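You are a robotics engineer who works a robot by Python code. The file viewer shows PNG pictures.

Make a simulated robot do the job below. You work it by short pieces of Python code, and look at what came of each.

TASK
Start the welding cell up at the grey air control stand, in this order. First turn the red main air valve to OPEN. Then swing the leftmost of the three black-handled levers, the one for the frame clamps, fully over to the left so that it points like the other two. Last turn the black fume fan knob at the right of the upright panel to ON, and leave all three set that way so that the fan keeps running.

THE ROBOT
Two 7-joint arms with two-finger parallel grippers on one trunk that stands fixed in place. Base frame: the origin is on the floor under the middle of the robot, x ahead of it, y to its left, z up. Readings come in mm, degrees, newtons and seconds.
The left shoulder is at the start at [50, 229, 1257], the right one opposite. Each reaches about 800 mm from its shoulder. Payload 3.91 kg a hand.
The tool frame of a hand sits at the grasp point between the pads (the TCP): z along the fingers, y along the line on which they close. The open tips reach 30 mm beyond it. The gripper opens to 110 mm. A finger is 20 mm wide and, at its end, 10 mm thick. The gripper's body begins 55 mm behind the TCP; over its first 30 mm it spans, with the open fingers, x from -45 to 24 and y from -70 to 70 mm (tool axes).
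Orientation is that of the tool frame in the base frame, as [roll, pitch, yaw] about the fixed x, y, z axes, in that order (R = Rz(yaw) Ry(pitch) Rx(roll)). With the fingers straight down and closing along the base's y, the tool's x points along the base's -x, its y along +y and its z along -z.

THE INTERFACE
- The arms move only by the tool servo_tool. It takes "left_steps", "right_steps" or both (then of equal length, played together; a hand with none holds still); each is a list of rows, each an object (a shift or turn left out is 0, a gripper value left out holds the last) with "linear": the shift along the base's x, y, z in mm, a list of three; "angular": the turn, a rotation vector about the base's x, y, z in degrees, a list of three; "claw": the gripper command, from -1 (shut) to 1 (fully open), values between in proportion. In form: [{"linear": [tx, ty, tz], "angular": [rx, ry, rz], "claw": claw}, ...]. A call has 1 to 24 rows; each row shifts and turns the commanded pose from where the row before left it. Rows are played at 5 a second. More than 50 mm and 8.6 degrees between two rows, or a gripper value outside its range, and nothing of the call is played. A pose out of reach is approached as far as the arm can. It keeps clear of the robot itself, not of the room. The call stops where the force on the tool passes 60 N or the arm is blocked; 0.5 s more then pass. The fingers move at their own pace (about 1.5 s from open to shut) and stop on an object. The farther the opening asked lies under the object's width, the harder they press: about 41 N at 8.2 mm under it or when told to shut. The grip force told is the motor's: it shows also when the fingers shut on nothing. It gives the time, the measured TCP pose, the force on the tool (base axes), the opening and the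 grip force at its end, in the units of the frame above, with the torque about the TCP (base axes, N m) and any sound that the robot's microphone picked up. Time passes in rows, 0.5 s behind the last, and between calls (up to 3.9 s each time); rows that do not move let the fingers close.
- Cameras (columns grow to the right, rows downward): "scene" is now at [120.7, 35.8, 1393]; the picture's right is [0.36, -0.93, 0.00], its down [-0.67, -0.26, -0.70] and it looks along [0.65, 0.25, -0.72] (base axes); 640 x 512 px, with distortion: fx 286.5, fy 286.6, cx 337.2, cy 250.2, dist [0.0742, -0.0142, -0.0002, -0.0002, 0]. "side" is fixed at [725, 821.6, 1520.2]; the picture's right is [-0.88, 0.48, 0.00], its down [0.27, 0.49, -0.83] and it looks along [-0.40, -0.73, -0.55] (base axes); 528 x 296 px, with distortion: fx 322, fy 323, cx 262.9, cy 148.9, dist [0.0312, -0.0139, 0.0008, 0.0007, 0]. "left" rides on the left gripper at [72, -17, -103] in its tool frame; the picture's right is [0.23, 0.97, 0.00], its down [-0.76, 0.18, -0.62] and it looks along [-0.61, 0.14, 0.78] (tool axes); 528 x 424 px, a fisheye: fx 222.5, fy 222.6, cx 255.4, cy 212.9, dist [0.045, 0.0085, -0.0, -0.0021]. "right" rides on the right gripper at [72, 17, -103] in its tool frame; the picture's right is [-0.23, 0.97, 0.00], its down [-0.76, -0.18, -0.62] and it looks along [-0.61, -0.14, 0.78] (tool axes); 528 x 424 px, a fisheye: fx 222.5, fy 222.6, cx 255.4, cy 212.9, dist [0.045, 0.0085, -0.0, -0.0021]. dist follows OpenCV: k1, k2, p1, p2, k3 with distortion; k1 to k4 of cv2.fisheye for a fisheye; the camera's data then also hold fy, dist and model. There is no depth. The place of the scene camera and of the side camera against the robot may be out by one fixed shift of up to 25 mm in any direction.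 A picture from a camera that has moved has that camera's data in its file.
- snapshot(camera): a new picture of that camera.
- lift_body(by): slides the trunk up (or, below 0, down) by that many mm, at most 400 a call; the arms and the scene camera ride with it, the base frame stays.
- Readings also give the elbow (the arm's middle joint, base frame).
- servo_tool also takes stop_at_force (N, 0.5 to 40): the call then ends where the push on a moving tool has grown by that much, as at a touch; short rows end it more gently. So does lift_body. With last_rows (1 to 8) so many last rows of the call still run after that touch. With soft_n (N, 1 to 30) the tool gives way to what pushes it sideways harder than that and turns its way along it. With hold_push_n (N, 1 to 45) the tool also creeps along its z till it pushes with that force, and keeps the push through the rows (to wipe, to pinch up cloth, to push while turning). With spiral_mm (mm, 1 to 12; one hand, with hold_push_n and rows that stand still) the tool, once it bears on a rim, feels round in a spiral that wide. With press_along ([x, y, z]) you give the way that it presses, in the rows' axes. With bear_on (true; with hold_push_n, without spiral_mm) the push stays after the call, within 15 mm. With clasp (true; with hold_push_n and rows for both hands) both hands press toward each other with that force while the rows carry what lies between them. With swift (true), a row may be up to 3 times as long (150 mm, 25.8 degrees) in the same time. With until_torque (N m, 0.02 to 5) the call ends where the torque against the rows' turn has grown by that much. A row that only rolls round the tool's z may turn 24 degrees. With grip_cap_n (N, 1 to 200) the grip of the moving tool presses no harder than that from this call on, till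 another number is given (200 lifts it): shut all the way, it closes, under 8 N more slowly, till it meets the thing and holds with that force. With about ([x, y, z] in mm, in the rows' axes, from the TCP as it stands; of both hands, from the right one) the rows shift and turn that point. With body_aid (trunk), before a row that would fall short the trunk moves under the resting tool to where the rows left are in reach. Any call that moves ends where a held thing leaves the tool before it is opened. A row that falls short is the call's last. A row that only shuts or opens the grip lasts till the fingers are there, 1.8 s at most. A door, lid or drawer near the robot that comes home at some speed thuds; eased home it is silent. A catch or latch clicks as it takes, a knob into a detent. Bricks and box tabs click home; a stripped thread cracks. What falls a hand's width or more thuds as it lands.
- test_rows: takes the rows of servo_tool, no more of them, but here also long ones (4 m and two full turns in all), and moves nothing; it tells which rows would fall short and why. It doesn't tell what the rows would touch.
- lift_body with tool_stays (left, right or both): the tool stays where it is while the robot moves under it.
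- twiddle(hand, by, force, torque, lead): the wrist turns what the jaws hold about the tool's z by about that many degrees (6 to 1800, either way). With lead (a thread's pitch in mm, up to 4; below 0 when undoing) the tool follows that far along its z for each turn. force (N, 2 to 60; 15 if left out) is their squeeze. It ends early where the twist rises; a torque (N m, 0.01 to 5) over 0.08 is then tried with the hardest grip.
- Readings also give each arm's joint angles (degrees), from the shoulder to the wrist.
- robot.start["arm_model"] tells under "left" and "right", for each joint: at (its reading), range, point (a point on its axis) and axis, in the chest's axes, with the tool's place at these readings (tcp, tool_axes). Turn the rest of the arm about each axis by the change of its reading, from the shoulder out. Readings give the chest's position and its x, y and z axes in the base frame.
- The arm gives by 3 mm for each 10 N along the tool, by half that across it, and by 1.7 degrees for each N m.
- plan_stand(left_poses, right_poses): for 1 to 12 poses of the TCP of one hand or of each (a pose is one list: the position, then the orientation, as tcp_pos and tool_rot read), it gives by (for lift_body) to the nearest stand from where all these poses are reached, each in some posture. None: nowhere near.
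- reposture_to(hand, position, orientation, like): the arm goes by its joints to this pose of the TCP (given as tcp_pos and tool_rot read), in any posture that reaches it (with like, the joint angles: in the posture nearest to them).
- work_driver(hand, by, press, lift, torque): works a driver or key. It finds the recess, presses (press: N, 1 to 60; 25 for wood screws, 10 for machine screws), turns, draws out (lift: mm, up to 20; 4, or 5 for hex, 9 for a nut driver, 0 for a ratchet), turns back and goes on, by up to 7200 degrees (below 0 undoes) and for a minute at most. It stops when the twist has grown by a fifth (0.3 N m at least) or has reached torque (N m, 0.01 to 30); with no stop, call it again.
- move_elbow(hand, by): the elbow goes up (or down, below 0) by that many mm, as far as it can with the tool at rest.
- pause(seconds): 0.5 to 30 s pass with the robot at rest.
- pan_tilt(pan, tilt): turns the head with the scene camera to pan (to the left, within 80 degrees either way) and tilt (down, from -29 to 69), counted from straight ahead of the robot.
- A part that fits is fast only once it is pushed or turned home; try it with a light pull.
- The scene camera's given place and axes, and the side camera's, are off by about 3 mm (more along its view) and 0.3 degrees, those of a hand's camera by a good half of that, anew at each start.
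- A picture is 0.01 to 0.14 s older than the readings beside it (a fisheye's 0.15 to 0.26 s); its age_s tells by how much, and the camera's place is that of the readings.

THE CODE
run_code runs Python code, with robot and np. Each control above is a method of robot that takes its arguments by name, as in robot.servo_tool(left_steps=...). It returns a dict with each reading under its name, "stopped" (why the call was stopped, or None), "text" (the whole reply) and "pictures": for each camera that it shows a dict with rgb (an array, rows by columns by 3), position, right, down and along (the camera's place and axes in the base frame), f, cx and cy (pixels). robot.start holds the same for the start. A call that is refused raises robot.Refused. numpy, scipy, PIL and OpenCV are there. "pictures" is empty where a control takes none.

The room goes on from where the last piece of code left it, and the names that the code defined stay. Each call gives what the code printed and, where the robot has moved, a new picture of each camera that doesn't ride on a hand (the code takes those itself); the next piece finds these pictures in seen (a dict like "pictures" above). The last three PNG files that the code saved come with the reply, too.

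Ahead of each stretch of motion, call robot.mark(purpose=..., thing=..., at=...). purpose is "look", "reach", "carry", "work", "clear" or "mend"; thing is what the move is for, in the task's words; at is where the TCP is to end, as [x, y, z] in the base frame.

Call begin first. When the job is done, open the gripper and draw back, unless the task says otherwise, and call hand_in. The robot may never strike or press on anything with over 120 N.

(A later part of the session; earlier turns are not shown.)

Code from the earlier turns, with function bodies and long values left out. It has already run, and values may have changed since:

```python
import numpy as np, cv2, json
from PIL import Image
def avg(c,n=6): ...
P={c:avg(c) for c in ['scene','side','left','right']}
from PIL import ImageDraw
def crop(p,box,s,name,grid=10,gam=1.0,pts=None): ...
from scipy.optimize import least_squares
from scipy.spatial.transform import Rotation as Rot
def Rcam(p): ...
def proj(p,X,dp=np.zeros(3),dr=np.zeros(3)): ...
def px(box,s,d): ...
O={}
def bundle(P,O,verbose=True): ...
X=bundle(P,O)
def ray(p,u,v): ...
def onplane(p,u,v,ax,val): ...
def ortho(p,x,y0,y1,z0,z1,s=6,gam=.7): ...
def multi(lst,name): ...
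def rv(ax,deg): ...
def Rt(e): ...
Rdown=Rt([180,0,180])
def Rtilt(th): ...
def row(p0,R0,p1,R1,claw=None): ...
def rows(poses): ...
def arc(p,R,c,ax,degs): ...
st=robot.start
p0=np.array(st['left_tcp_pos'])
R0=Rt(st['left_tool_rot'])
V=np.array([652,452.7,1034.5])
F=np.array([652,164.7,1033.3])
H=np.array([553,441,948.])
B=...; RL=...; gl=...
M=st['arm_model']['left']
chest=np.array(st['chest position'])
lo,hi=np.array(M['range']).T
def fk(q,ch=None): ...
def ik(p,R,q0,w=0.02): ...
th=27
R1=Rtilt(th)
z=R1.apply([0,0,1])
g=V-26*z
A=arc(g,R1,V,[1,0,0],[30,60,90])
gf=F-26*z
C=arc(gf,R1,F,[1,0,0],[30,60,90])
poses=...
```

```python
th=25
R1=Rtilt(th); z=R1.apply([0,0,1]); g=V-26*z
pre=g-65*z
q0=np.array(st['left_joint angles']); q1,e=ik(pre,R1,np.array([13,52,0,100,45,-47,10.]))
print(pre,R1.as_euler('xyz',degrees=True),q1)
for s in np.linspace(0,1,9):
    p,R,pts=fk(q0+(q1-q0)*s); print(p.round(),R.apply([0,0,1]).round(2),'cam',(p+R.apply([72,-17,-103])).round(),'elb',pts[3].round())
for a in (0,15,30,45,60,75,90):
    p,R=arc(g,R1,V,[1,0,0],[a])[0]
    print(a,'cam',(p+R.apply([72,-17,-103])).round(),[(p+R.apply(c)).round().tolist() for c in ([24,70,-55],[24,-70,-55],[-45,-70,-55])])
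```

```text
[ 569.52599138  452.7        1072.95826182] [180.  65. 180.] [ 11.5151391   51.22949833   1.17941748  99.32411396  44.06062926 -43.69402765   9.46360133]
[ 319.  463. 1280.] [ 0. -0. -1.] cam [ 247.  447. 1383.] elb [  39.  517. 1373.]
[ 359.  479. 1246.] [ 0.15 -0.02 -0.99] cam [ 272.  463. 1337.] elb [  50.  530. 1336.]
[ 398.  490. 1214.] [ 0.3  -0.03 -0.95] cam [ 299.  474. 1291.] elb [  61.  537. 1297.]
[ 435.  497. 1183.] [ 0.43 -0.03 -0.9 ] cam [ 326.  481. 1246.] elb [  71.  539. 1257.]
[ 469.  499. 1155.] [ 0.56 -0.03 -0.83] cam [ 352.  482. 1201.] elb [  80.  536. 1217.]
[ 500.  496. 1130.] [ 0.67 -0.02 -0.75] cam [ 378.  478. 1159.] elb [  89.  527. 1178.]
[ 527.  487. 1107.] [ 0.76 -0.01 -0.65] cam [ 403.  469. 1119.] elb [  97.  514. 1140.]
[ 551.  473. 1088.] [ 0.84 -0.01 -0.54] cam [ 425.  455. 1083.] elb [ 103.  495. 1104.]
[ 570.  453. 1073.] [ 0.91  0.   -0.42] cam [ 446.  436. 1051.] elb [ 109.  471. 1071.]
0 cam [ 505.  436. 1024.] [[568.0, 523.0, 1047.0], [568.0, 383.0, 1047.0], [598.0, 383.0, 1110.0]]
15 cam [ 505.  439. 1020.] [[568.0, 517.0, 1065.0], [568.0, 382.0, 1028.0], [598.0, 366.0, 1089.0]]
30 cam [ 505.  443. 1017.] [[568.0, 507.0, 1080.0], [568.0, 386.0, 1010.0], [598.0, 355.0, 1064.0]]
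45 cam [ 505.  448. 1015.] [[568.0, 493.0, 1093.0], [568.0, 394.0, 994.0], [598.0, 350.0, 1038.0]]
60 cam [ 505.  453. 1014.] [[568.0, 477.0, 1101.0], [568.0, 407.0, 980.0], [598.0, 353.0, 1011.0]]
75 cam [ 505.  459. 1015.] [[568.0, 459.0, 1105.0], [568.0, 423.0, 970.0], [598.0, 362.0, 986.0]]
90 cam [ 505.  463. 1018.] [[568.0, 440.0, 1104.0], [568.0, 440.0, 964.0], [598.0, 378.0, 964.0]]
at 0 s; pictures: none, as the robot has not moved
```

```python
robot.mark(purpose='reach',thing='red main air valve',at=g.round(1).tolist())
r=robot.reposture_to(hand='left',position=pre.tolist(),orientation=R1.as_euler('xyz',degrees=True).tolist(),like=q1.tolist())
print(r['text'])
L1=avg('left',4); P['left1']=L1
crop(L1,(0,0,528,424),2,'a.png',grid=50,gam=.8,pts=proj(L1,[[640,452.7,1034.5],X['VENT'],X['TFL'],X['h1'],X['tip1'],X['tip2']]))
```

```text
clock: 2.6
left_tcp_pos: [568.2, 453.0, 1073.4]
left_tool_rot: [-179.9, 65.1, -179.9]
left_wrist_force: [-0.2, 0.4, -0.4]
left_torque: [0.0, 0.02, -0.01]
left_gripper_width: 110.3
left_gripper_force: 0.0
left_joint angles: [11.6, 51.3, 1.0, 99.2, 44.1, -43.4, 9.5]
left_elbow: [112.8, 470.6, 1073.3]
right_tcp_pos: [350.3, 36.0, 1310.2]
right_tool_rot: [179.9, 0.0, -179.9]
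right_wrist_force: [0.1, -0.2, -0.3]
right_torque: [-0.01, -0.04, 0.01]
right_gripper_width: 110.1
right_gripper_force: 0.0
right_joint angles: [115.8, 6.5, -73.9, 87.3, 116.1, -108.4, 88.9]
right_elbow: [327.3, -241.6, 1395.8]
trunk travel left (down, up): [-477.0, 26.0]
chest position: [0.4, 0.4, 1257.2]
chest axes: [[1.0, 0.0, 0.0], [0.0, 1.0, 0.0], [0.0, 0.0, 1.0]]
head pan, tilt: [21.4, 45.8]
at 3 s; pictures: scene, side, a.png
```

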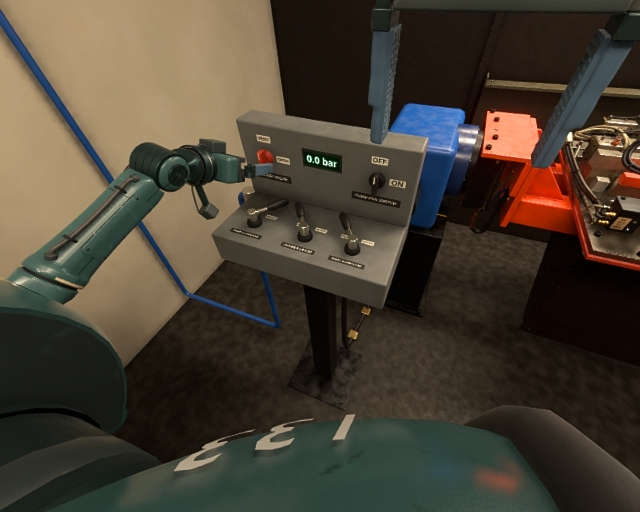

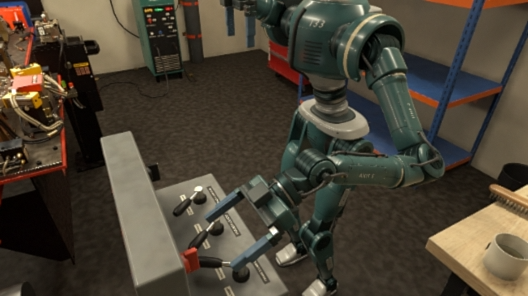

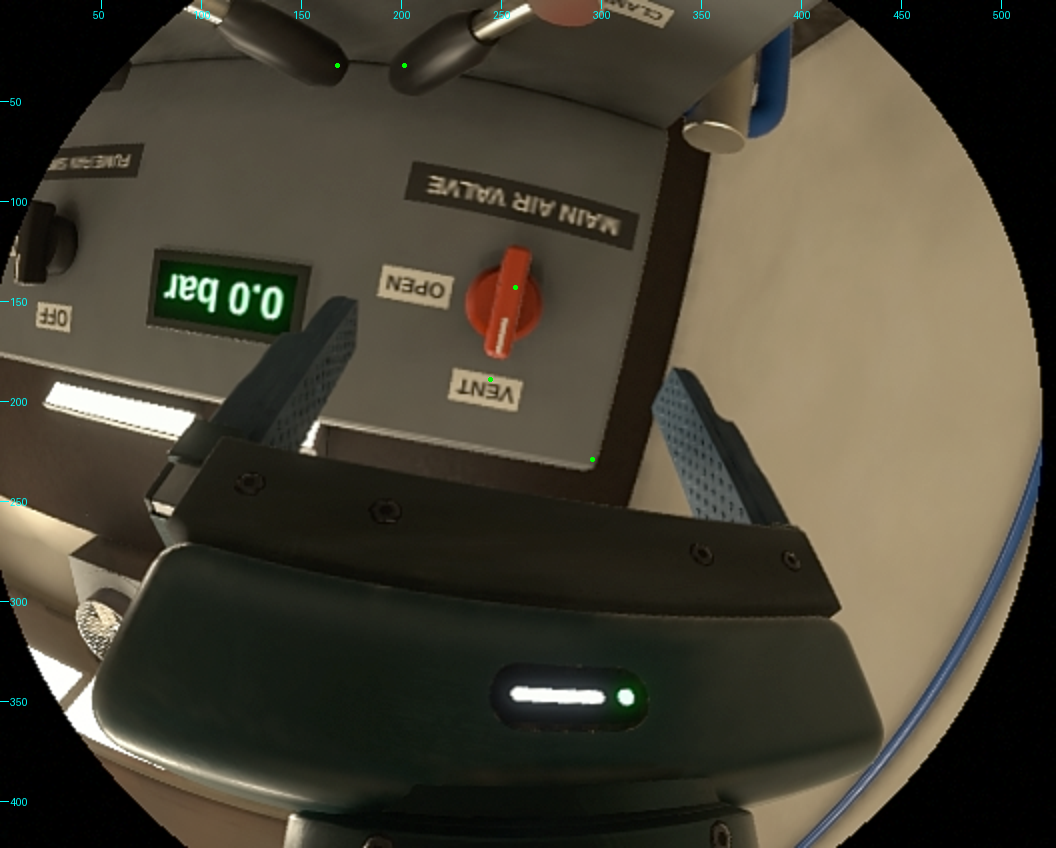

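```python
crop(L1,(170,40,350,245),6,'a.png',gam=.7)
crop(L1,(0,0,230,200),5,'b.png',gam=.7)
print(L1['position'], np.array(r['left_tcp_pos'])+Rt(r['left_tool_rot']).apply([72,-17,-103]))
S1=avg('scene',4);D1=avg('side',4)
pp=np.array(r['left_tcp_pos']);RR=Rt(r['left_tool_rot'])
tips=[pp+RR.apply([a,b,30]) for a in(-10,10) for b in (-55,55)]
multi([(S1,(230,145,285,190),10,proj(P['scene'],tips)),(D1,(195,200,260,285),9,proj(P['side'],tips))],'c.png')
print(proj(L1,tips))
Image.open('a.png').save('a.png');Image.open('b.png').save('b.png')
```

```text
[ 444.7  435.2 1050.7] [ 444.46266303  435.96380648 1051.47194607]
[[176.59998591 175.09876146]
 [324.04963971 204.13193169]
 [177.89789711 148.95314708]
 [334.8556985  182.20810026]]
at 3 s; pictures: c.png, a.png, b.png
```

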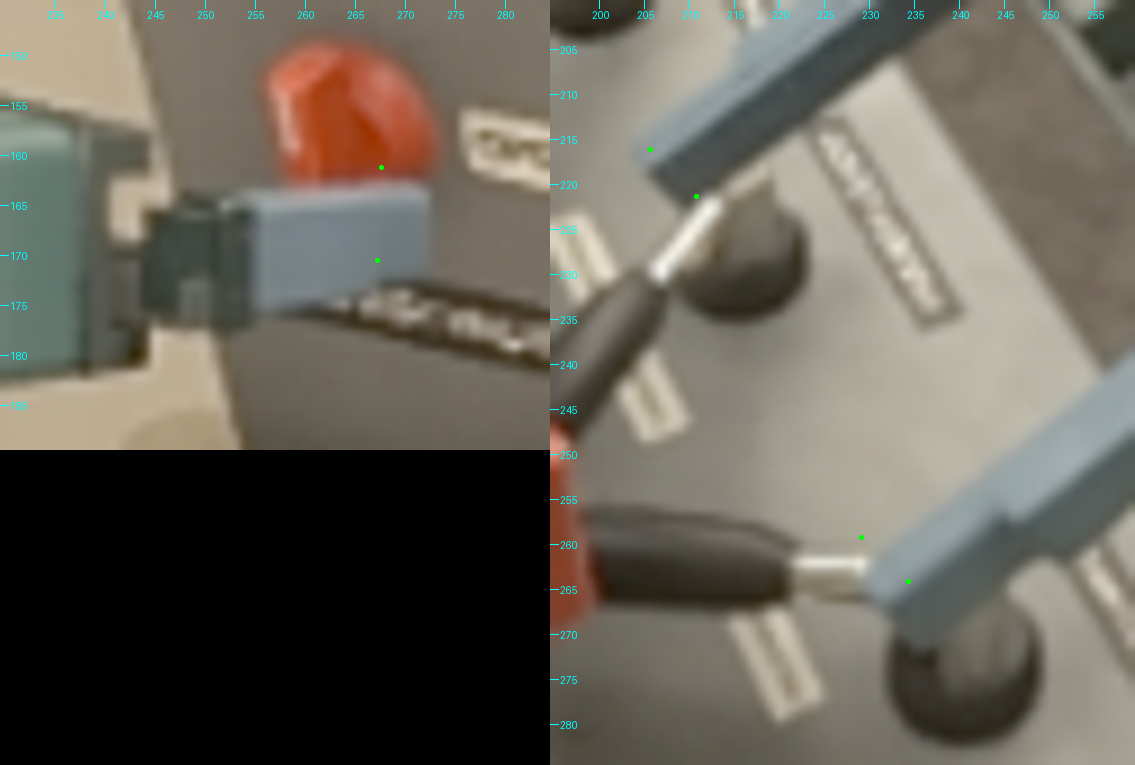

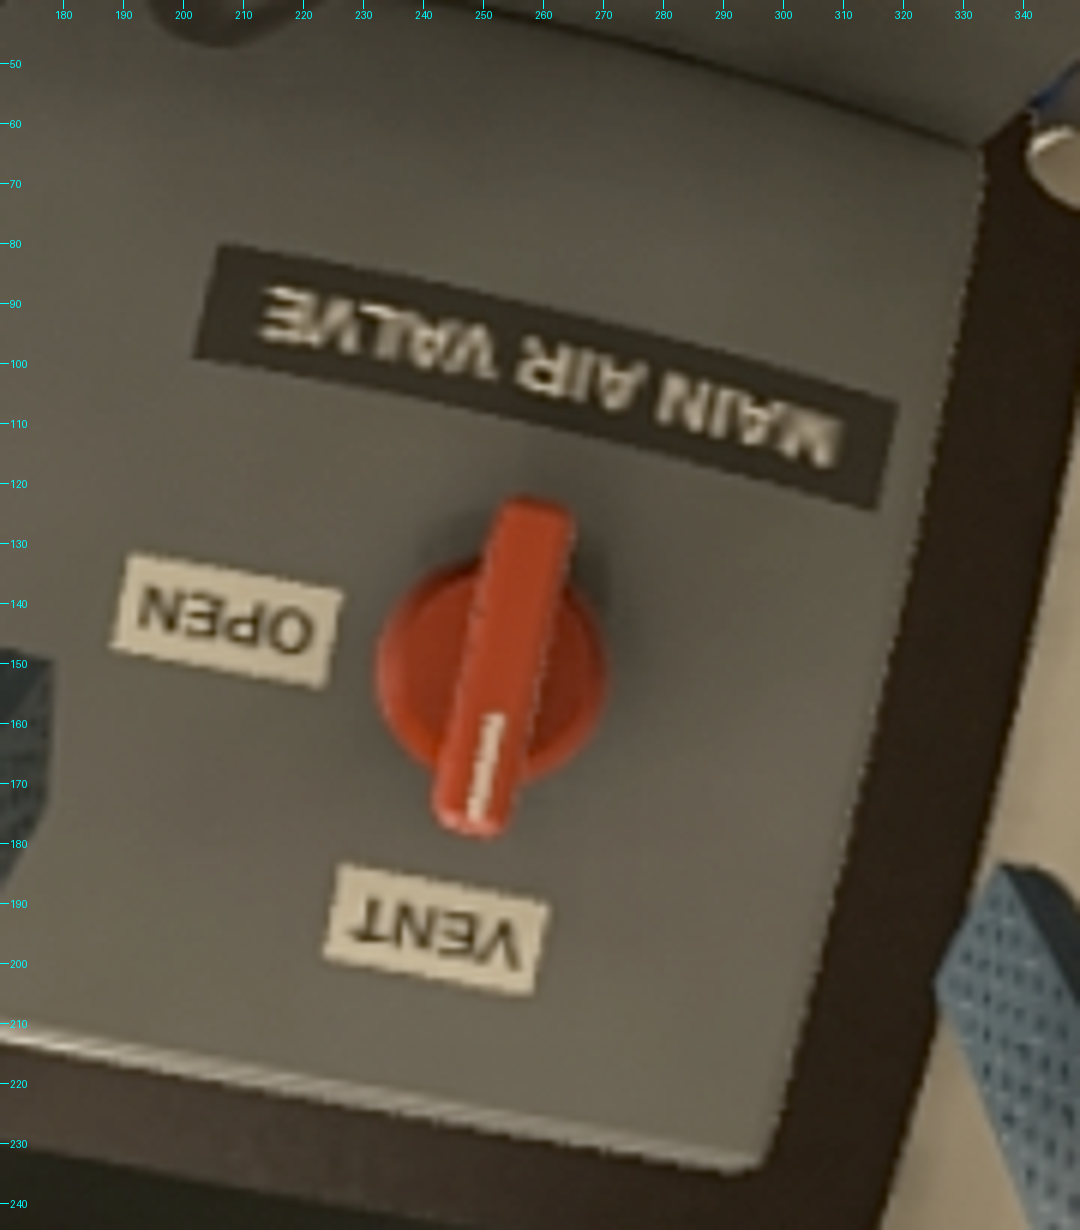

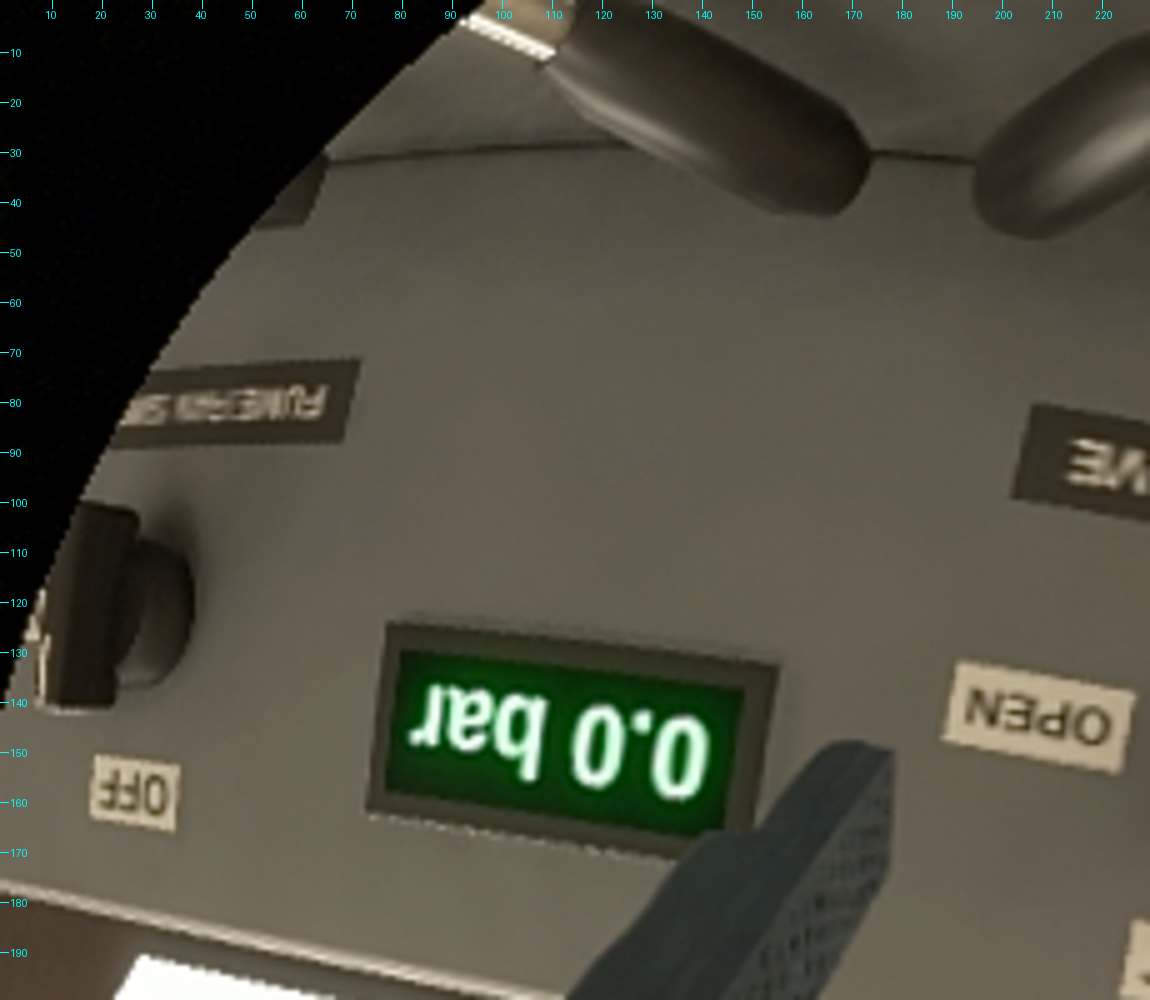

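```python
O['left1']=px((170,40),6,dict(BL=(981,150),TFL=(764,1172),VENT=(436.5,930),OPEN=(226.5,620.5),m_bl=(899,403),m_tl=(877,511),m_br=(218,243),m_tr=(192,357),mark=(486,768)))
O['left1'].update(px((0,0),5,dict(OFF=(135,793),f_bl=(361,359),f_tl=(344,441),d_br=(387,623),d_bl=(779,666))))
O['scene'].update(px((200,100),5,dict(OPEN=(416,302),OFF=(899,304),m_br=(459,419),m_tr=(453,386),m_tl=(254,341),m_bl=(263,373),f_tl=(760,454),f_bl=(758,488),d_br=(709,367),d_bl=(517,326))))
O['scene'].update(px((248,142),14,dict(mark=(145,210))))
O['right'].update(px((422,186),14,dict(mark=(1204-896,249))))
known={'t_a':pp+RR.apply([-10,-65,30]),'t_b':pp+RR.apply([10,-65,30]),'t_c':pp+RR.apply([-10,55,30]),'t_d':pp+RR.apply([-10,65,30]),'t_e':pp+RR.apply([10,65,30]),'t_f':pp+RR.apply([-10,-55,30]),'t_g':pp+RR.apply([10,-55,30]),'t_h':pp+RR.apply([10,55,30])}
K={'scene':px((230,145),10,dict(t_a=(430,185),t_b=(427,283))),'side':px((195,200),9,dict(t_c=(316,572),t_d=(330,608),t_e=(375,648),t_f=(98,172),t_g=(140,212))),'left1':px((170,40),6,dict(t_g=(54,660),t_h=(998,862),t_c=(933,985)))}
def bundle2(P,O,K,verbose=True):
    cams=list(O); names=sorted({k for c in O for k in O[c] if sum(k in O[d] for d in O)>=2})
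    base=['scene','side','left','right']
    for c in cams: P[c].pop('dp',None);P[c].pop('dr',None)
    def off(x,c):
        b=c.rstrip('0123456789');i=base.index(b);dp=x[6*i:6*i+3];dr=x[6*i+3:6*i+6]
        if i>=2: Rm=Rcam(P[c]).T; return Rm@dp,Rm@dr
        return dp,dr
    def res(x):
        r=[]; X=x[24:].reshape(-1,3)
        for c in cams:
            dp,dr=off(x,c)
            ks=[k for k in O[c] if k in names]
            w=np.array([[1.0 if (k[0] in 'FBT' or k.startswith('tip')) else .4] for k in ks])
            r.append(((proj(P[c],X[[names.index(k) for k in ks]],dp,dr)-np.array([O[c][k] for k in ks]))/w).ravel())
            if c in K: r.append(((proj(P[c],[known[k] for k in K[c]],dp,dr)-np.array(list(K[c].values())))/.8).ravel())
        for i in range(4):
            r.append(x[6*i:6*i+3]/(14 if i<2 else 1.8)); r.append(x[6*i+3:6*i+6]/(.3 if i<2 else .18))
        return np.concatenate(r)
    x0=np.r_[np.zeros(24),np.concatenate([X.get(k,[670,400,1000.]) for k in names])]
    s=least_squares(res,x0,loss='soft_l1')
    Xn=dict(zip(names,s.x[24:].reshape(-1,3)))
    offs={c:off(s.x,c) for c in cams}
    for c in cams:
        P[c]['dp'],P[c]['dr']=offs[c]
        if verbose: print(c,P[c]['dp'].round(1),P[c]['dr'].round(2),{k:(proj(P[c],Xn[k])[0]-O[c][k]).round(1).tolist() for k in O[c] if k in Xn},{k:(proj(P[c],known[k])[0]-K[c][k]).round(1).tolist() for k in K.get(c,{})})
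    if verbose:
        for k in Xn: print(k,Xn[k].round(1))
    return Xn,s.x[:24]
X,xo=bundle2(P,O,K)
```

```text
scene [-12.4   5.3  -0.5] [ 0.16 -0.12  0.  ] {'FL': [-0.0, -0.2], 'FR': [-0.0, -0.3], 'BL': [-0.0, -0.3], 'BR': [-0.8, 0.5], 'TFL': [-0.4, -0.7], 'TFR': [-0.1, 0.1], 'TBL': [-0.0, 0.1], 'TBR': [-0.3, 0.4], 'h1': [0.5, 0.1], 'h2': [-0.1, 0.1], 'h3': [0.3, 0.0], 'FLb': [-0.4, -0.3], 'FRb': [-0.2, 0.3], 'VENT': [0.2, 0.1], 'l1': [0.1, -0.0], 'l2': [-0.1, 0.2], 'l3': [-0.1, 0.2], 's1': [0.1, 0.0], 's3': [0.1, 0.0], 'tip1': [-0.5, -0.2], 'tip2': [-0.0, 0.0], 'tip3': [-0.2, 0.2], 'OPEN': [-0.1, -0.1], 'OFF': [-0.0, -0.2], 'm_br': [0.0, 0.1], 'm_tr': [-0.1, -0.1], 'm_tl': [-0.2, -0.2], 'm_bl': [-0.0, -0.0], 'f_tl': [-0.0, -0.4], 'f_bl': [-0.0, -0.2], 'd_br': [-0.0, -0.1], 'd_bl': [0.0, 0.1], 'mark': [0.3, 0.2]} {'t_a': [-0.1, 0.6], 't_b': [-0.3, 0.1]}
left [-0.8  0.1  0.5] [-0.29 -0.11 -0.17] {'FR': [-0.3, 0.4], 'FL': [-0.1, -0.5], 'BR': [-0.3, 0.6], 'h1': [-0.1, 0.1], 'h3': [0.0, 0.0], 'l1': [0.4, -0.1], 'l3': [-0.1, 0.2], 'tip1': [-0.0, 0.1], 'FRb': [-0.2, 0.4], 'tip2': [-0.0, 0.0]} {}
right [2.  0.3 0.9] [ 0.06 -0.12 -0.12] {'FR': [-0.3, -0.3], 'FL': [0.2, 0.2], 'BR': [-0.5, 0.2], 'BL': [-0.9, -0.4], 'h1': [0.3, 0.1], 'h2': [-0.2, 0.4], 'h3': [0.2, -0.0], 'l1': [0.0, -0.1], 'l2': [0.1, -0.0], 'TFL': [0.5, 0.5], 'TBL': [0.2, -0.1], 'VENT': [-0.1, -0.1], 's1': [0.1, 0.0], 's3': [0.1, -0.0], 'FLb': [-0.7, 0.0], 'tip1': [-0.8, -0.1], 'mark': [-0.2, -0.1]} {}
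side [-13.6   9.6  -6.3] [-0.14 -0.02  0.01] {'FR': [0.4, 0.5], 'TFR': [-0.1, -0.1], 'TBR': [-0.3, -0.5], 'TFL': [0.9, 0.3], 'TBL': [-0.1, -0.1], 'h1': [0.4, 0.1], 'h2': [0.2, 0.0], 'h3': [0.1, 0.0], 'l1': [-0.3, -0.1], 'l2': [-0.3, -0.1], 'l3': [-0.1, -0.1], 'FL': [-0.1, 0.1], 'tip3': [-0.2, -0.1]} {'t_c': [-1.0, -0.7], 't_d': [-0.1, -0.1], 't_e': [0.2, 0.4], 't_f': [-0.2, 0.0], 't_g': [0.3, 0.8]}
left1 [-0.8  0.1 -0.5] [ 0.04 -0.11 -0.33] {'BL': [0.1, 0.1], 'TFL': [-0.7, -0.6], 'VENT': [0.1, 0.1], 'OPEN': [-0.0, -0.1], 'm_bl': [-0.0, -0.0], 'm_tl': [-0.1, -0.1], 'm_br': [0.0, 0.0], 'm_tr': [-0.0, -0.1], 'mark': [0.1, 0.2], 'OFF': [-0.1, -0.1], 'f_bl': [-0.0, -0.1], 'f_tl': [-0.1, -0.1], 'd_br': [-0.0, -0.0], 'd_bl': [0.0, 0.0]} {'t_g': [0.8, 0.0], 't_h': [-0.4, -0.6], 't_c': [-0.3, 0.7]}
BL [671.2 516.1 924.3]
BR [673.7  82.4 924. ]
FL [483.  517.3 916.2]
FLb [481.4 516.9 834.9]
FR [482.6  81.8 918.2]
FRb [482.3  79.9 834.1]
OFF [ 669.9  165.5 1086.6]
OPEN [ 668.7  405.2 1041.2]
TBL [ 736.  517. 1119.]
TBR [ 737.    83.1 1119.5]
TFL [ 671.9  517.8 1118.5]
TFR [ 671.1   80.7 1118.9]
VENT [ 669.   449.9 1085.9]
d_bl [ 668.5  350.1 1039.5]
d_br [ 667.8  250.9 1039.8]
f_bl [669.6 225.1 978.4]
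f_tl [670.3 225.1 998. ]
h1 [551.4 439.  959.4]
h2 [550.9 299.6 958.6]
h3 [550.8 178.3 959.5]
l1 [512.1 439.8 920.2]
l2 [512.4 299.7 920.1]
l3 [511.9 179.8 920.7]
m_bl [671.4 509.8 977.2]
m_br [669.2 390.1 978.3]
m_tl [669.2 509.2 997.9]
m_tr [668.2 390.4 998.8]
mark [ 635.8  450.  1056.2]
s1 [587.3 412.7 922.5]
s3 [589.1 154.2 920.7]
tip1 [626.5 382.8 954.5]
tip2 [627.4 353.6 957.2]
tip3 [629.3 233.4 955.9]
at 3 s; pictures: none, as the robot has not moved
```

```python
p=P['left1']
for uv in [(38.5,121),(27.5,120)]: print('fan disc',onplane(p,*uv,1,183).round(1))
for uv in [(27,103),(22.5,140),(10,140)]: print('fan bar',onplane(p,*uv,1,171).round(1))
q=px((170,40),6,dict(a=(537,497),b=(470,836),c=(462,660),d=(545,672),e=(376,665),f=(607,675)))
for k in 'abcd': print(k,onplane(p,*q[k],0,637).round(1))
for k in 'ef': print(k,onplane(p,*q[k],0,662).round(1))
q=px((174,242),14,dict(a=(640-448,250),b=(688-448,405),c=(810-448,370),d=(770-448,120),e=(640-448,445)))
for k,y in zip('abcde',(456,468,456,456,468)): print(k,onplane(P['side'],*q[k],1,y).round(1))
```

```text
fan disc [ 670.   183.  1039.2]
fan disc [ 651.5  183.  1039.5]
fan bar [ 656.4  171.  1018.9]
fan bar [ 656.6  171.  1063.5]
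fan bar [ 636.7  171.  1063.6]
a [ 637.   449.  1016.4]
b [ 637.   449.8 1066.2]
c [ 637.   443.5 1041.6]
d [ 637.   455.4 1040.8]
e [ 662.   431.1 1044.1]
f [ 662.   468.1 1037.9]
a [ 654.8  456.  1052.7]
b [ 654.6  468.  1037.3]
c [ 637.1  456.  1018.2]
d [ 636.8  456.  1065.8]
e [ 661.   468.  1033.9]
at 3 s; pictures: none, as the robot has not moved
```

```python
def cur(r): return np.array(r['left_tcp_pos'],float),Rt(r['left_tool_rot'])
def show(r):
    print('\n'.join(l for l in r['text'].split('\n') if not l.startswith(('right_','trunk','chest axes','head'))))
def line(p0,R0,p1,R1,n,ease=True):
    s=np.linspace(0,1,n+1)
    if ease: s=.5*s+.5*(3*s*s-2*s**3)
    w=(R1*R0.inv()).as_rotvec()
    return [(p0+(p1-p0)*t,Rot.from_rotvec(w*t)*R0) for t in s]
def hand(n=3):
    p=avg('left',n); Rm=Rcam(p).T; p['dp']=Rm@xo[12:15];p['dr']=Rm@xo[15:18]; return p
V=np.array([642.5,449.7,1041.0]); R1=Rtilt(20); z=R1.apply([0,0,1]); g=V-24*z
robot.mark(purpose='reach',thing='red main air valve',at=g.round(1).tolist())
rs=rows(line(*cur(r),g,R1,6))
for a in rs:a['claw']=-0.45
rs.append({'claw':-1})
r=robot.servo_tool(left_steps=rs); show(r)
L=hand(); crop(L,(100,20,420,280),3,'a.png',grid=50,gam=.8)
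```

```text
clock: 4.8
left_tcp_pos: [619.4, 450.3, 1049.0]
left_tool_rot: [179.4, 70.0, 179.4]
left_wrist_force: [0.6, -0.7, 0.0]
left_torque: [-0.06, -0.02, -0.03]
left_gripper_width: 10.7
left_gripper_force: 41.2
left_joint angles: [20.6, 44.7, -6.2, 86.5, 42.2, -33.7, 3.2]
left_elbow: [145.5, 444.4, 1054.4]
left joints allow a turn about the tool's z of: [320.0, -310.0]
chest position: [0.5, 0.4, 1257.2]
at 5 s; pictures: scene, side, a.png
```

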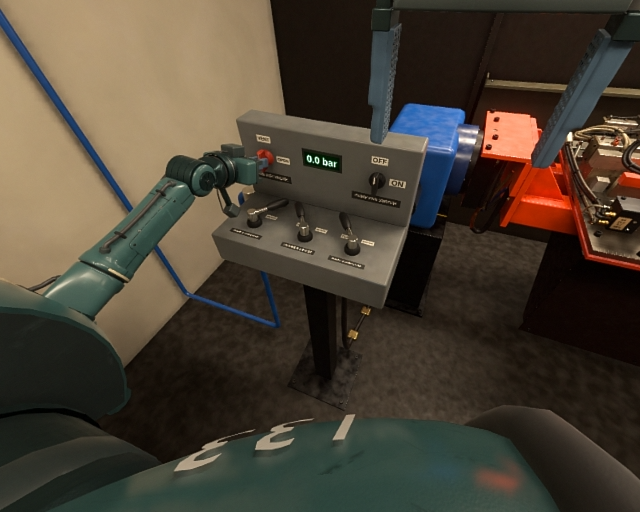

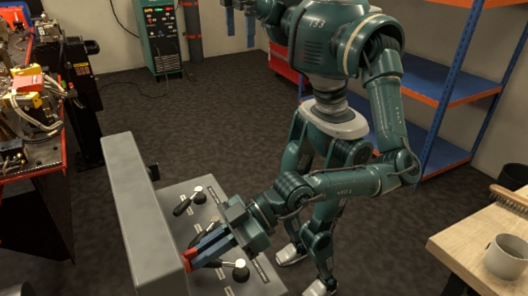

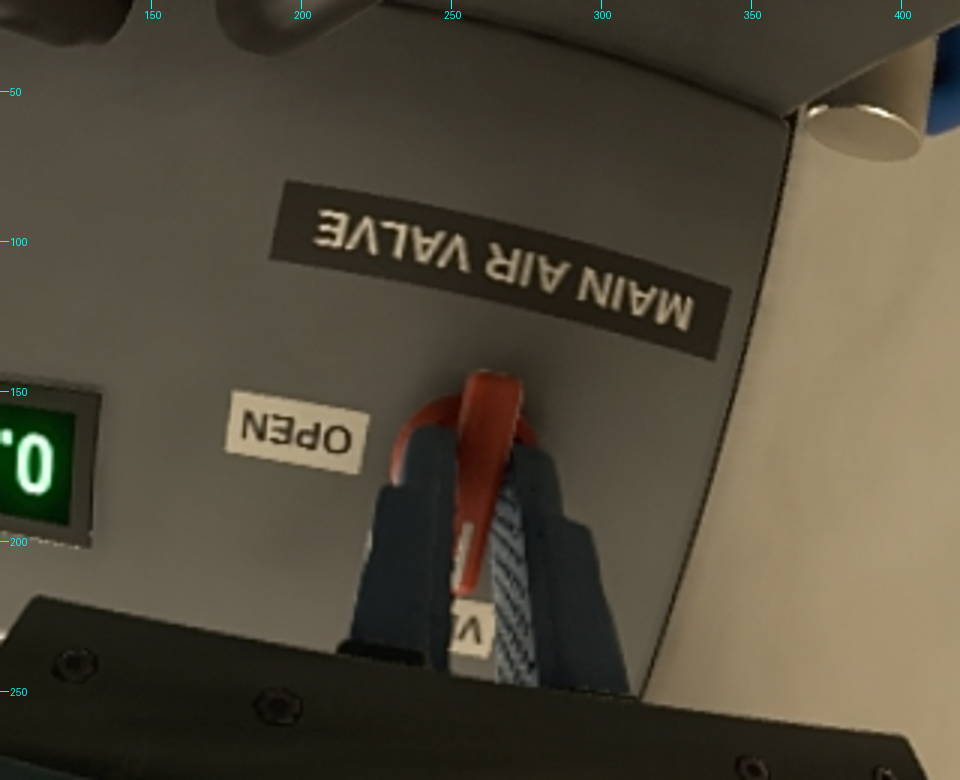

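```python
degs=np.cumsum([0,4,7,8,8,8,8,8,8,8,7,6,5,3,2]); print(degs[-1])
A=arc(*cur(r),V+[0,.2,0],[1,0,0],degs)
t=robot.test_rows(left_steps=rows(A))['text'];print(t)
assert 'every row' in t
robot.mark(purpose='work',thing='red main air valve',at=A[-1][0].round(1).tolist())
r=robot.servo_tool(left_steps=rows(A),until_torque=1.2); show(r)
L=hand(); crop(L,(0,0,528,424),2,'a.png',grid=50,gam=.8)
```

```text
90
every row is in reach
clock: 7.9
left_tcp_pos: [621.1, 441.0, 1039.3]
left_tool_rot: [90.0, 0.0, 110.0]
left_wrist_force: [-2.0, -1.2, 0.0]
left_torque: [-0.1, 0.32, 0.08]
left_gripper_width: 10.7
left_gripper_force: 40.7
left_joint angles: [17.2, 36.3, -13.2, 86.6, -39.7, -29.3, -13.5]
left_elbow: [142.0, 409.2, 1019.1]
left joints allow a turn about the tool's z of: [200.0, -280.0]
chest position: [0.3, 0.4, 1257.2]
heard: click
at 8 s; pictures: scene, side, a.png
```

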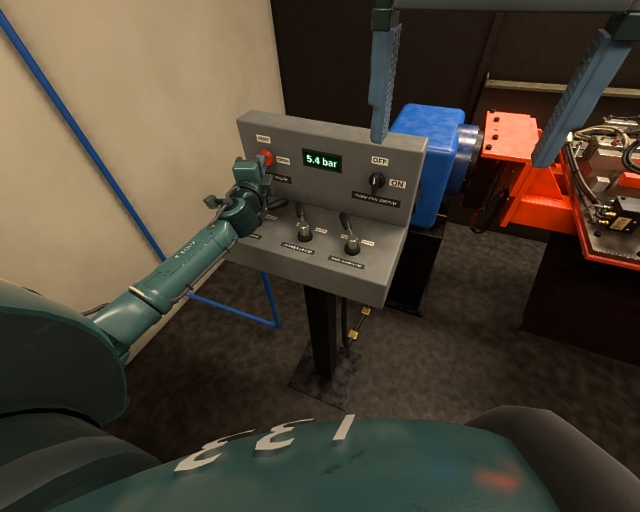

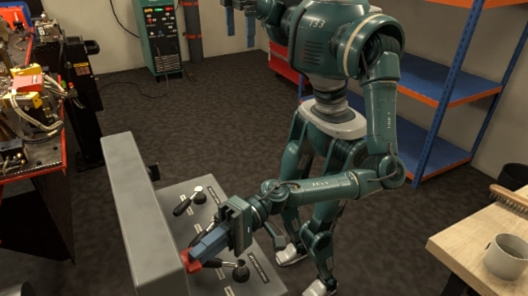

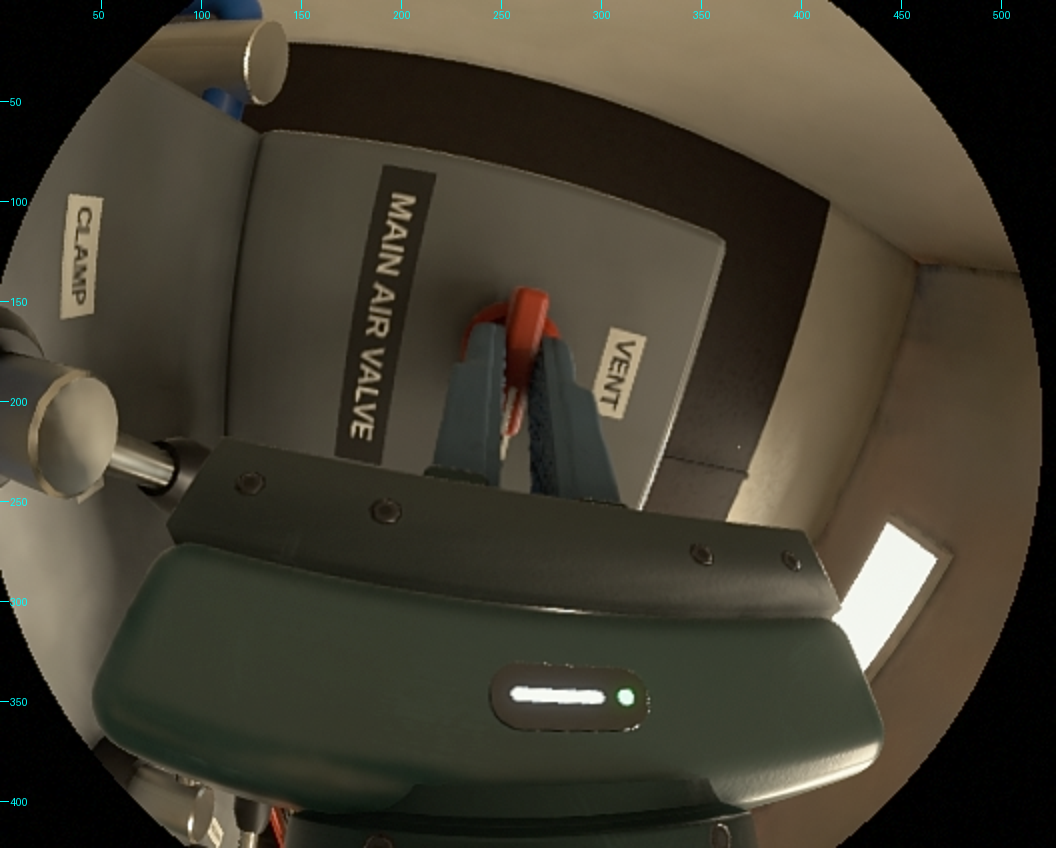

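```python
L3=L
def top(p,zz,x0=520,x1=670,y0=520,y1=320,s=3,gam=.7):
    ys=np.arange(y0,y1,-1/s); xs=np.arange(x1,x0,-1/s)
    Y,XX=np.meshgrid(ys,xs); uv=proj(p,np.c_[XX.ravel(),Y.ravel(),np.full(Y.size,zz)]).astype(np.float32)
    im=cv2.remap(p['rgb'],uv[:,0].reshape(Y.shape),uv[:,1].reshape(Y.shape),cv2.INTER_CUBIC)
    im=Image.fromarray((255*(im/255.)**gam).astype(np.uint8)); d=ImageDraw.Draw(im)
    for y in range(int(y1)//10*10+20,int(y0),20): d.line([(y0-y)*s,0,(y0-y)*s,8],fill='cyan'); d.text(((y0-y)*s-8,9),str(y),fill='cyan')
    for x in range(int(x0)//10*10+10,int(x1),10): d.line([0,(x1-x)*s,8,(x1-x)*s],fill='cyan'); d.text((10,(x1-x)*s-5),str(x),fill='cyan')
    return np.array(im)
def tri(obs):
    A_=np.zeros((3,3));b=np.zeros(3)
    for p,u,v in obs:
        o,d=ray(p,u,v);Mx=np.eye(3)-np.outer(d,d);w=(p['f']/np.linalg.norm(o-[570,420,950]))**2;A_+=w*Mx;b+=w*Mx@o
    x=np.linalg.solve(A_,b); return x.round(1),[(proj(p,x)[0]-[u,v]).round(1).tolist() for p,u,v in obs]
print('hub',tri([(L3,36.3,216.5)]+[(P[c],*O[c]['h1']) for c in ('scene','side','left','right')]))
print('neck',tri([(L3,84,234),(P['left1'],240,13),(P['side'],221.5,263.2),(P['scene'],266.5,208)]))
Image.fromarray(np.vstack([np.hstack([top(P['scene'],951),top(P['side'],951)]),np.hstack([top(P['left1'],951),top(P['left'],951)])])).save('a.png')
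```

```text
hub (array([552.9, 441.5, 957.6]), [[0.2, 0.9], [0.1, 0.1], [0.3, 1.9], [0.9, 0.3], [0.5, 0.2]])
neck (array([587. , 417.8, 952. ]), [[-1.4, 1.2], [1.2, 1.8], [-1.4, 0.9], [0.9, -0.9]])
at 8 s; pictures: a.png
```

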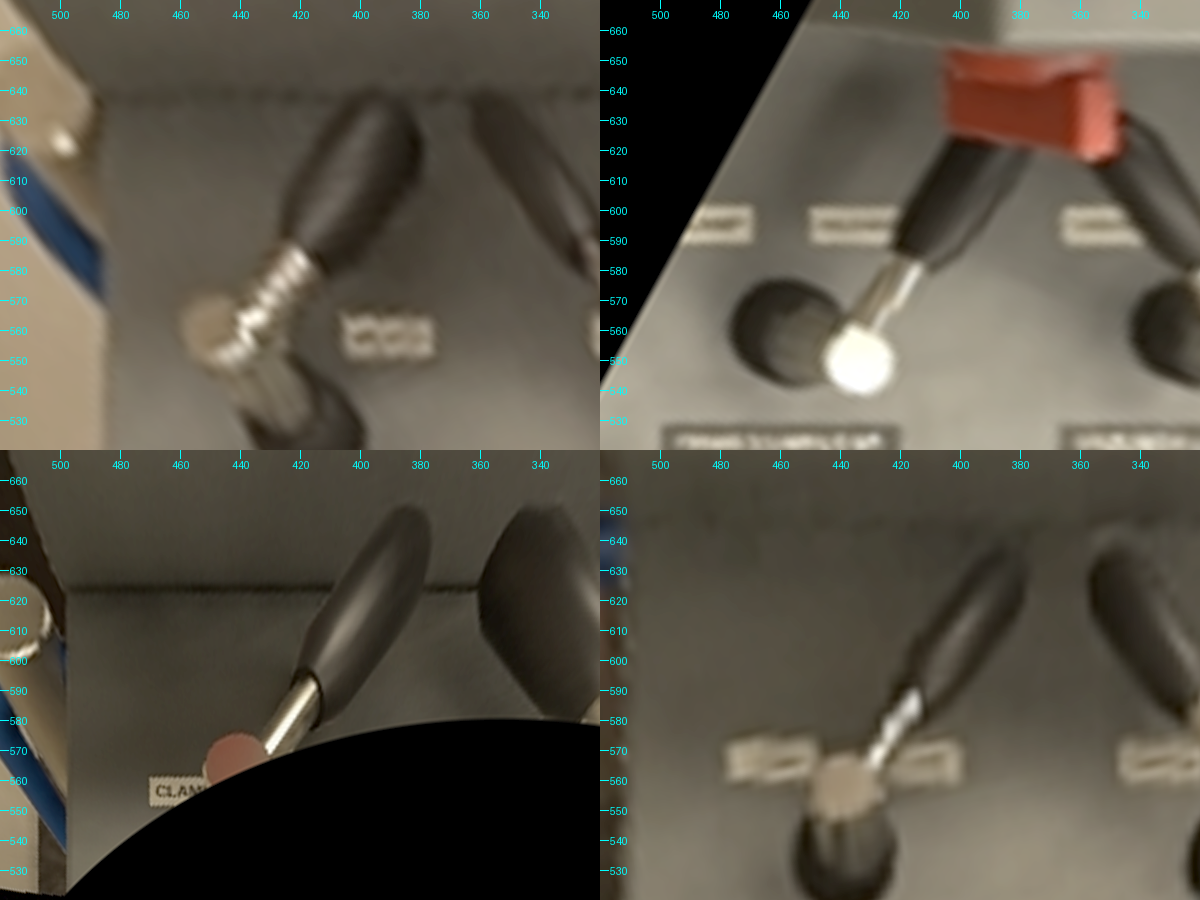

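```python
def boxpts(x,y,z,n=6): return np.array(np.meshgrid(*[np.linspace(*a,n) for a in (x,y,z)])).reshape(3,-1).T
def gpts(w):
    f=np.vstack([boxpts((-10,10),(s*w/2,s*(w/2+10)),(0,30)) for s in(1,-1)]+[boxpts((-12,12),(s*w/2,s*(w/2+14)),(-55,0)) for s in(1,-1)])
    b=np.vstack([boxpts((-24,24),(-66,66),(-110,-55),12),boxpts((-45,-24),(-25,25),(-105,-55)),boxpts((58,105),(-42,8),(-135,-88))])
    return f,b
H=np.array([552,440.3,953.5]);F=np.array([642.5,165.2,1040.7])
def seg(Q,a,b):
    a=np.array(a,float);b=np.array(b,float);t=np.clip((Q-a)@(b-a)/((b-a)@(b-a)),0,1);return np.linalg.norm(Q-a-t[:,None]*(b-a),axis=1).min()
def bx(Q,l,h): return np.linalg.norm(np.maximum(0,np.maximum(np.array(l)-Q,Q-np.array(h))),axis=1).min()
def clear(p,R,w,a1):
    out=[]
    for Q in gpts(w):
        Q=p+R.apply(Q); d={}
        d['panel']=bx(Q,[669,80,900],[740,520,1120]);d['desk']=bx(Q,[480,80,830],[740,520,921])
        d['valve']=min(bx(Q,[636,425,1034],[655,475,1047]),bx(Q,[654,431,1022],[670,469,1060]))
        d['fan']=min(bx(Q,[636,159,1017],[655,171,1065]),bx(Q,[654,147,1022],[670,183,1060]))
        for n,y,a in(('L1',440,a1),('L2',300,35),('L3',180,35)):
            h=np.array([552,y,954.]);d[n]=min(seg(Q,h,h+rv([0,0,1],a).apply([90,0,0]))-10,seg(Q,h,h-[0,0,30])-12)
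        k=min(d,key=d.get);out.append((k,round(d[k],1)))
    return out
def bez(C,t):
    C=np.array(C,float)
    while len(C)>1:C=C[:-1]*(1-t)+C[1:]*t
    return C[0]
def trap(n,k=3):
    v=np.minimum(1,np.minimum(np.arange(1,n+1),np.arange(n,0,-1))/k);return np.r_[0,np.cumsum(v)]/v.sum()
RL=rv([0,0,1],-35)*Rtilt(45); zl=RL.apply([0,0,1]); gl=H+rv([0,0,1],-35).apply([68,0,0])-18*zl
prel=gl-30*zl+[0,0,22]
pc,Rc=cur(r); w=(RL*Rc.inv()).as_rotvec(); print(np.degrees(np.linalg.norm(w)),gl,prel)
sr=np.r_[0,0,trap(15)]
tp=1-(1-np.linspace(0,1,18))**1.3
path=[(bez([pc,pc+[-75,-15,3],prel+[-12,6,45],prel],t),Rot.from_rotvec(w*s)*Rc) for t,s in zip(tp,sr)]
for p_,R_ in path: print(p_.round(),clear(p_,R_,42,-35))
rs=[{'claw':42/55-1}]+rows(path)
print(max(np.linalg.norm(a.get('angular',0)) for a in rs))
B=arc(gl,RL,H,[0,0,1],[35,72])
print(robot.test_rows(left_steps=rows(path+[(gl,RL)]+B))['text'])
```

```text
90.43523000246992 [597.27623564 408.59723851 966.22792206] [ 579.89939668  420.76463214 1009.4411255 ]
[ 621.  441. 1039.] [('valve', np.float64(1.3)), ('L1', np.float64(7.3))]
[ 606.  438. 1040.] [('valve', np.float64(14.1)), ('L1', np.float64(8.8))]
[ 594.  435. 1041.] [('valve', np.float64(17.7)), ('L1', np.float64(15.5))]
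[ 584.  433. 1042.] [('valve', np.float64(24.8)), ('L1', np.float64(25.2))]
[ 577.  431. 1043.] [('valve', np.float64(29.6)), ('L1', np.float64(35.9))]
[ 573.  430. 1043.] [('valve', np.float64(32.1)), ('L1', np.float64(47.2))]
[ 569.  429. 1043.] [('valve', np.float64(33.1)), ('L1', np.float64(57.1))]
[ 568.  428. 1042.] [('valve', np.float64(33.0)), ('L1', np.float64(65.6))]
[ 567.  427. 1041.] [('valve', np.float64(31.1)), ('L1', np.float64(72.9))]
[ 568.  426. 1039.] [('valve', np.float64(28.2)), ('L1', np.float64(78.9))]
[ 569.  425. 1037.] [('valve', np.float64(25.9)), ('L1', np.float64(82.9))]
[ 570.  424. 1034.] [('valve', np.float64(23.8)), ('L1', np.float64(85.0))]
[ 572.  424. 1030.] [('valve', np.float64(21.8)), ('L1', np.float64(85.3))]
[ 574.  423. 1026.] [('valve', np.float64(22.4)), ('valve', np.float64(77.9))]
[ 576.  422. 1022.] [('valve', np.float64(26.3)), ('valve', np.float64(66.6))]
[ 578.  422. 1017.] [('L1', np.float64(26.8)), ('valve', np.float64(55.0))]
[ 579.  421. 1013.] [('L1', np.float64(25.5)), ('valve', np.float64(46.8))]
[ 580.  421. 1009.] [('L1', np.float64(24.2)), ('valve', np.float64(42.4))]
6.956654727669039
every row is in reach
at 8 s; pictures: scene, side
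```

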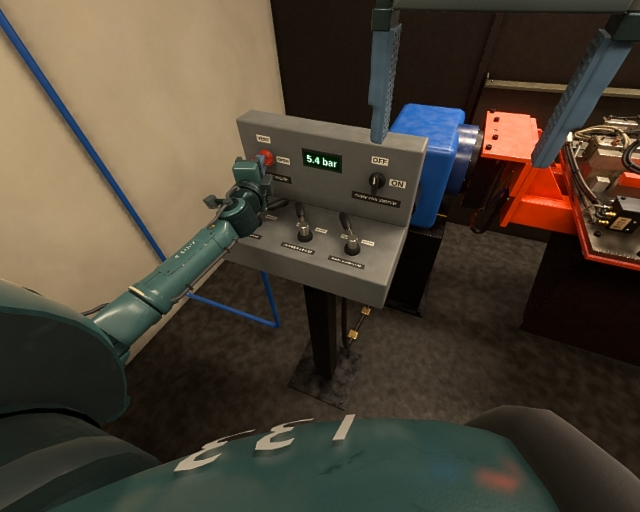

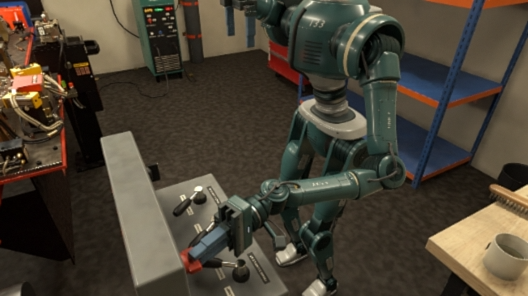

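```python
robot.mark(purpose='clear',thing='red main air valve',at=pc.round(1).tolist())
r=robot.servo_tool(left_steps=rs[:1]); print(r['left_gripper_width'])
assert r['left_gripper_width']>30
robot.mark(purpose='reach',thing='leftmost black-handled lever (frame clamps)',at=gl.round(1).tolist())
r=robot.servo_tool(left_steps=rs[1:]); show(r)
L=hand(); L4=L
crop(L,(0,0,528,424),2,'a.png',grid=50,gam=.8,pts=proj(L,[H+[0,0,5]]+[H+rv([0,0,1],-35).apply([a,0,0]) for a in (40,68,96)]))
crop(avg('scene',3),(200,100,440,320),4,'b.png',gam=.8)
```

```text
42.0
clock: 12.6
left_tcp_pos: [579.4, 420.5, 1011.8]
left_tool_rot: [179.7, 44.8, 145.0]
left_wrist_force: [0.0, -0.8, 0.2]
left_torque: [0.01, 0.0, -0.03]
left_gripper_width: 42.0
left_gripper_force: 0.0
left_joint angles: [33.2, 52.1, -17.2, 74.6, 81.5, -64.6, -40.8]
left_elbow: [172.2, 471.2, 1103.5]
left joints allow a turn about the tool's z of: [130.0, -290.0]
chest position: [0.3, 0.4, 1257.2]
at 13 s; pictures: scene, side, a.png, b.png
```

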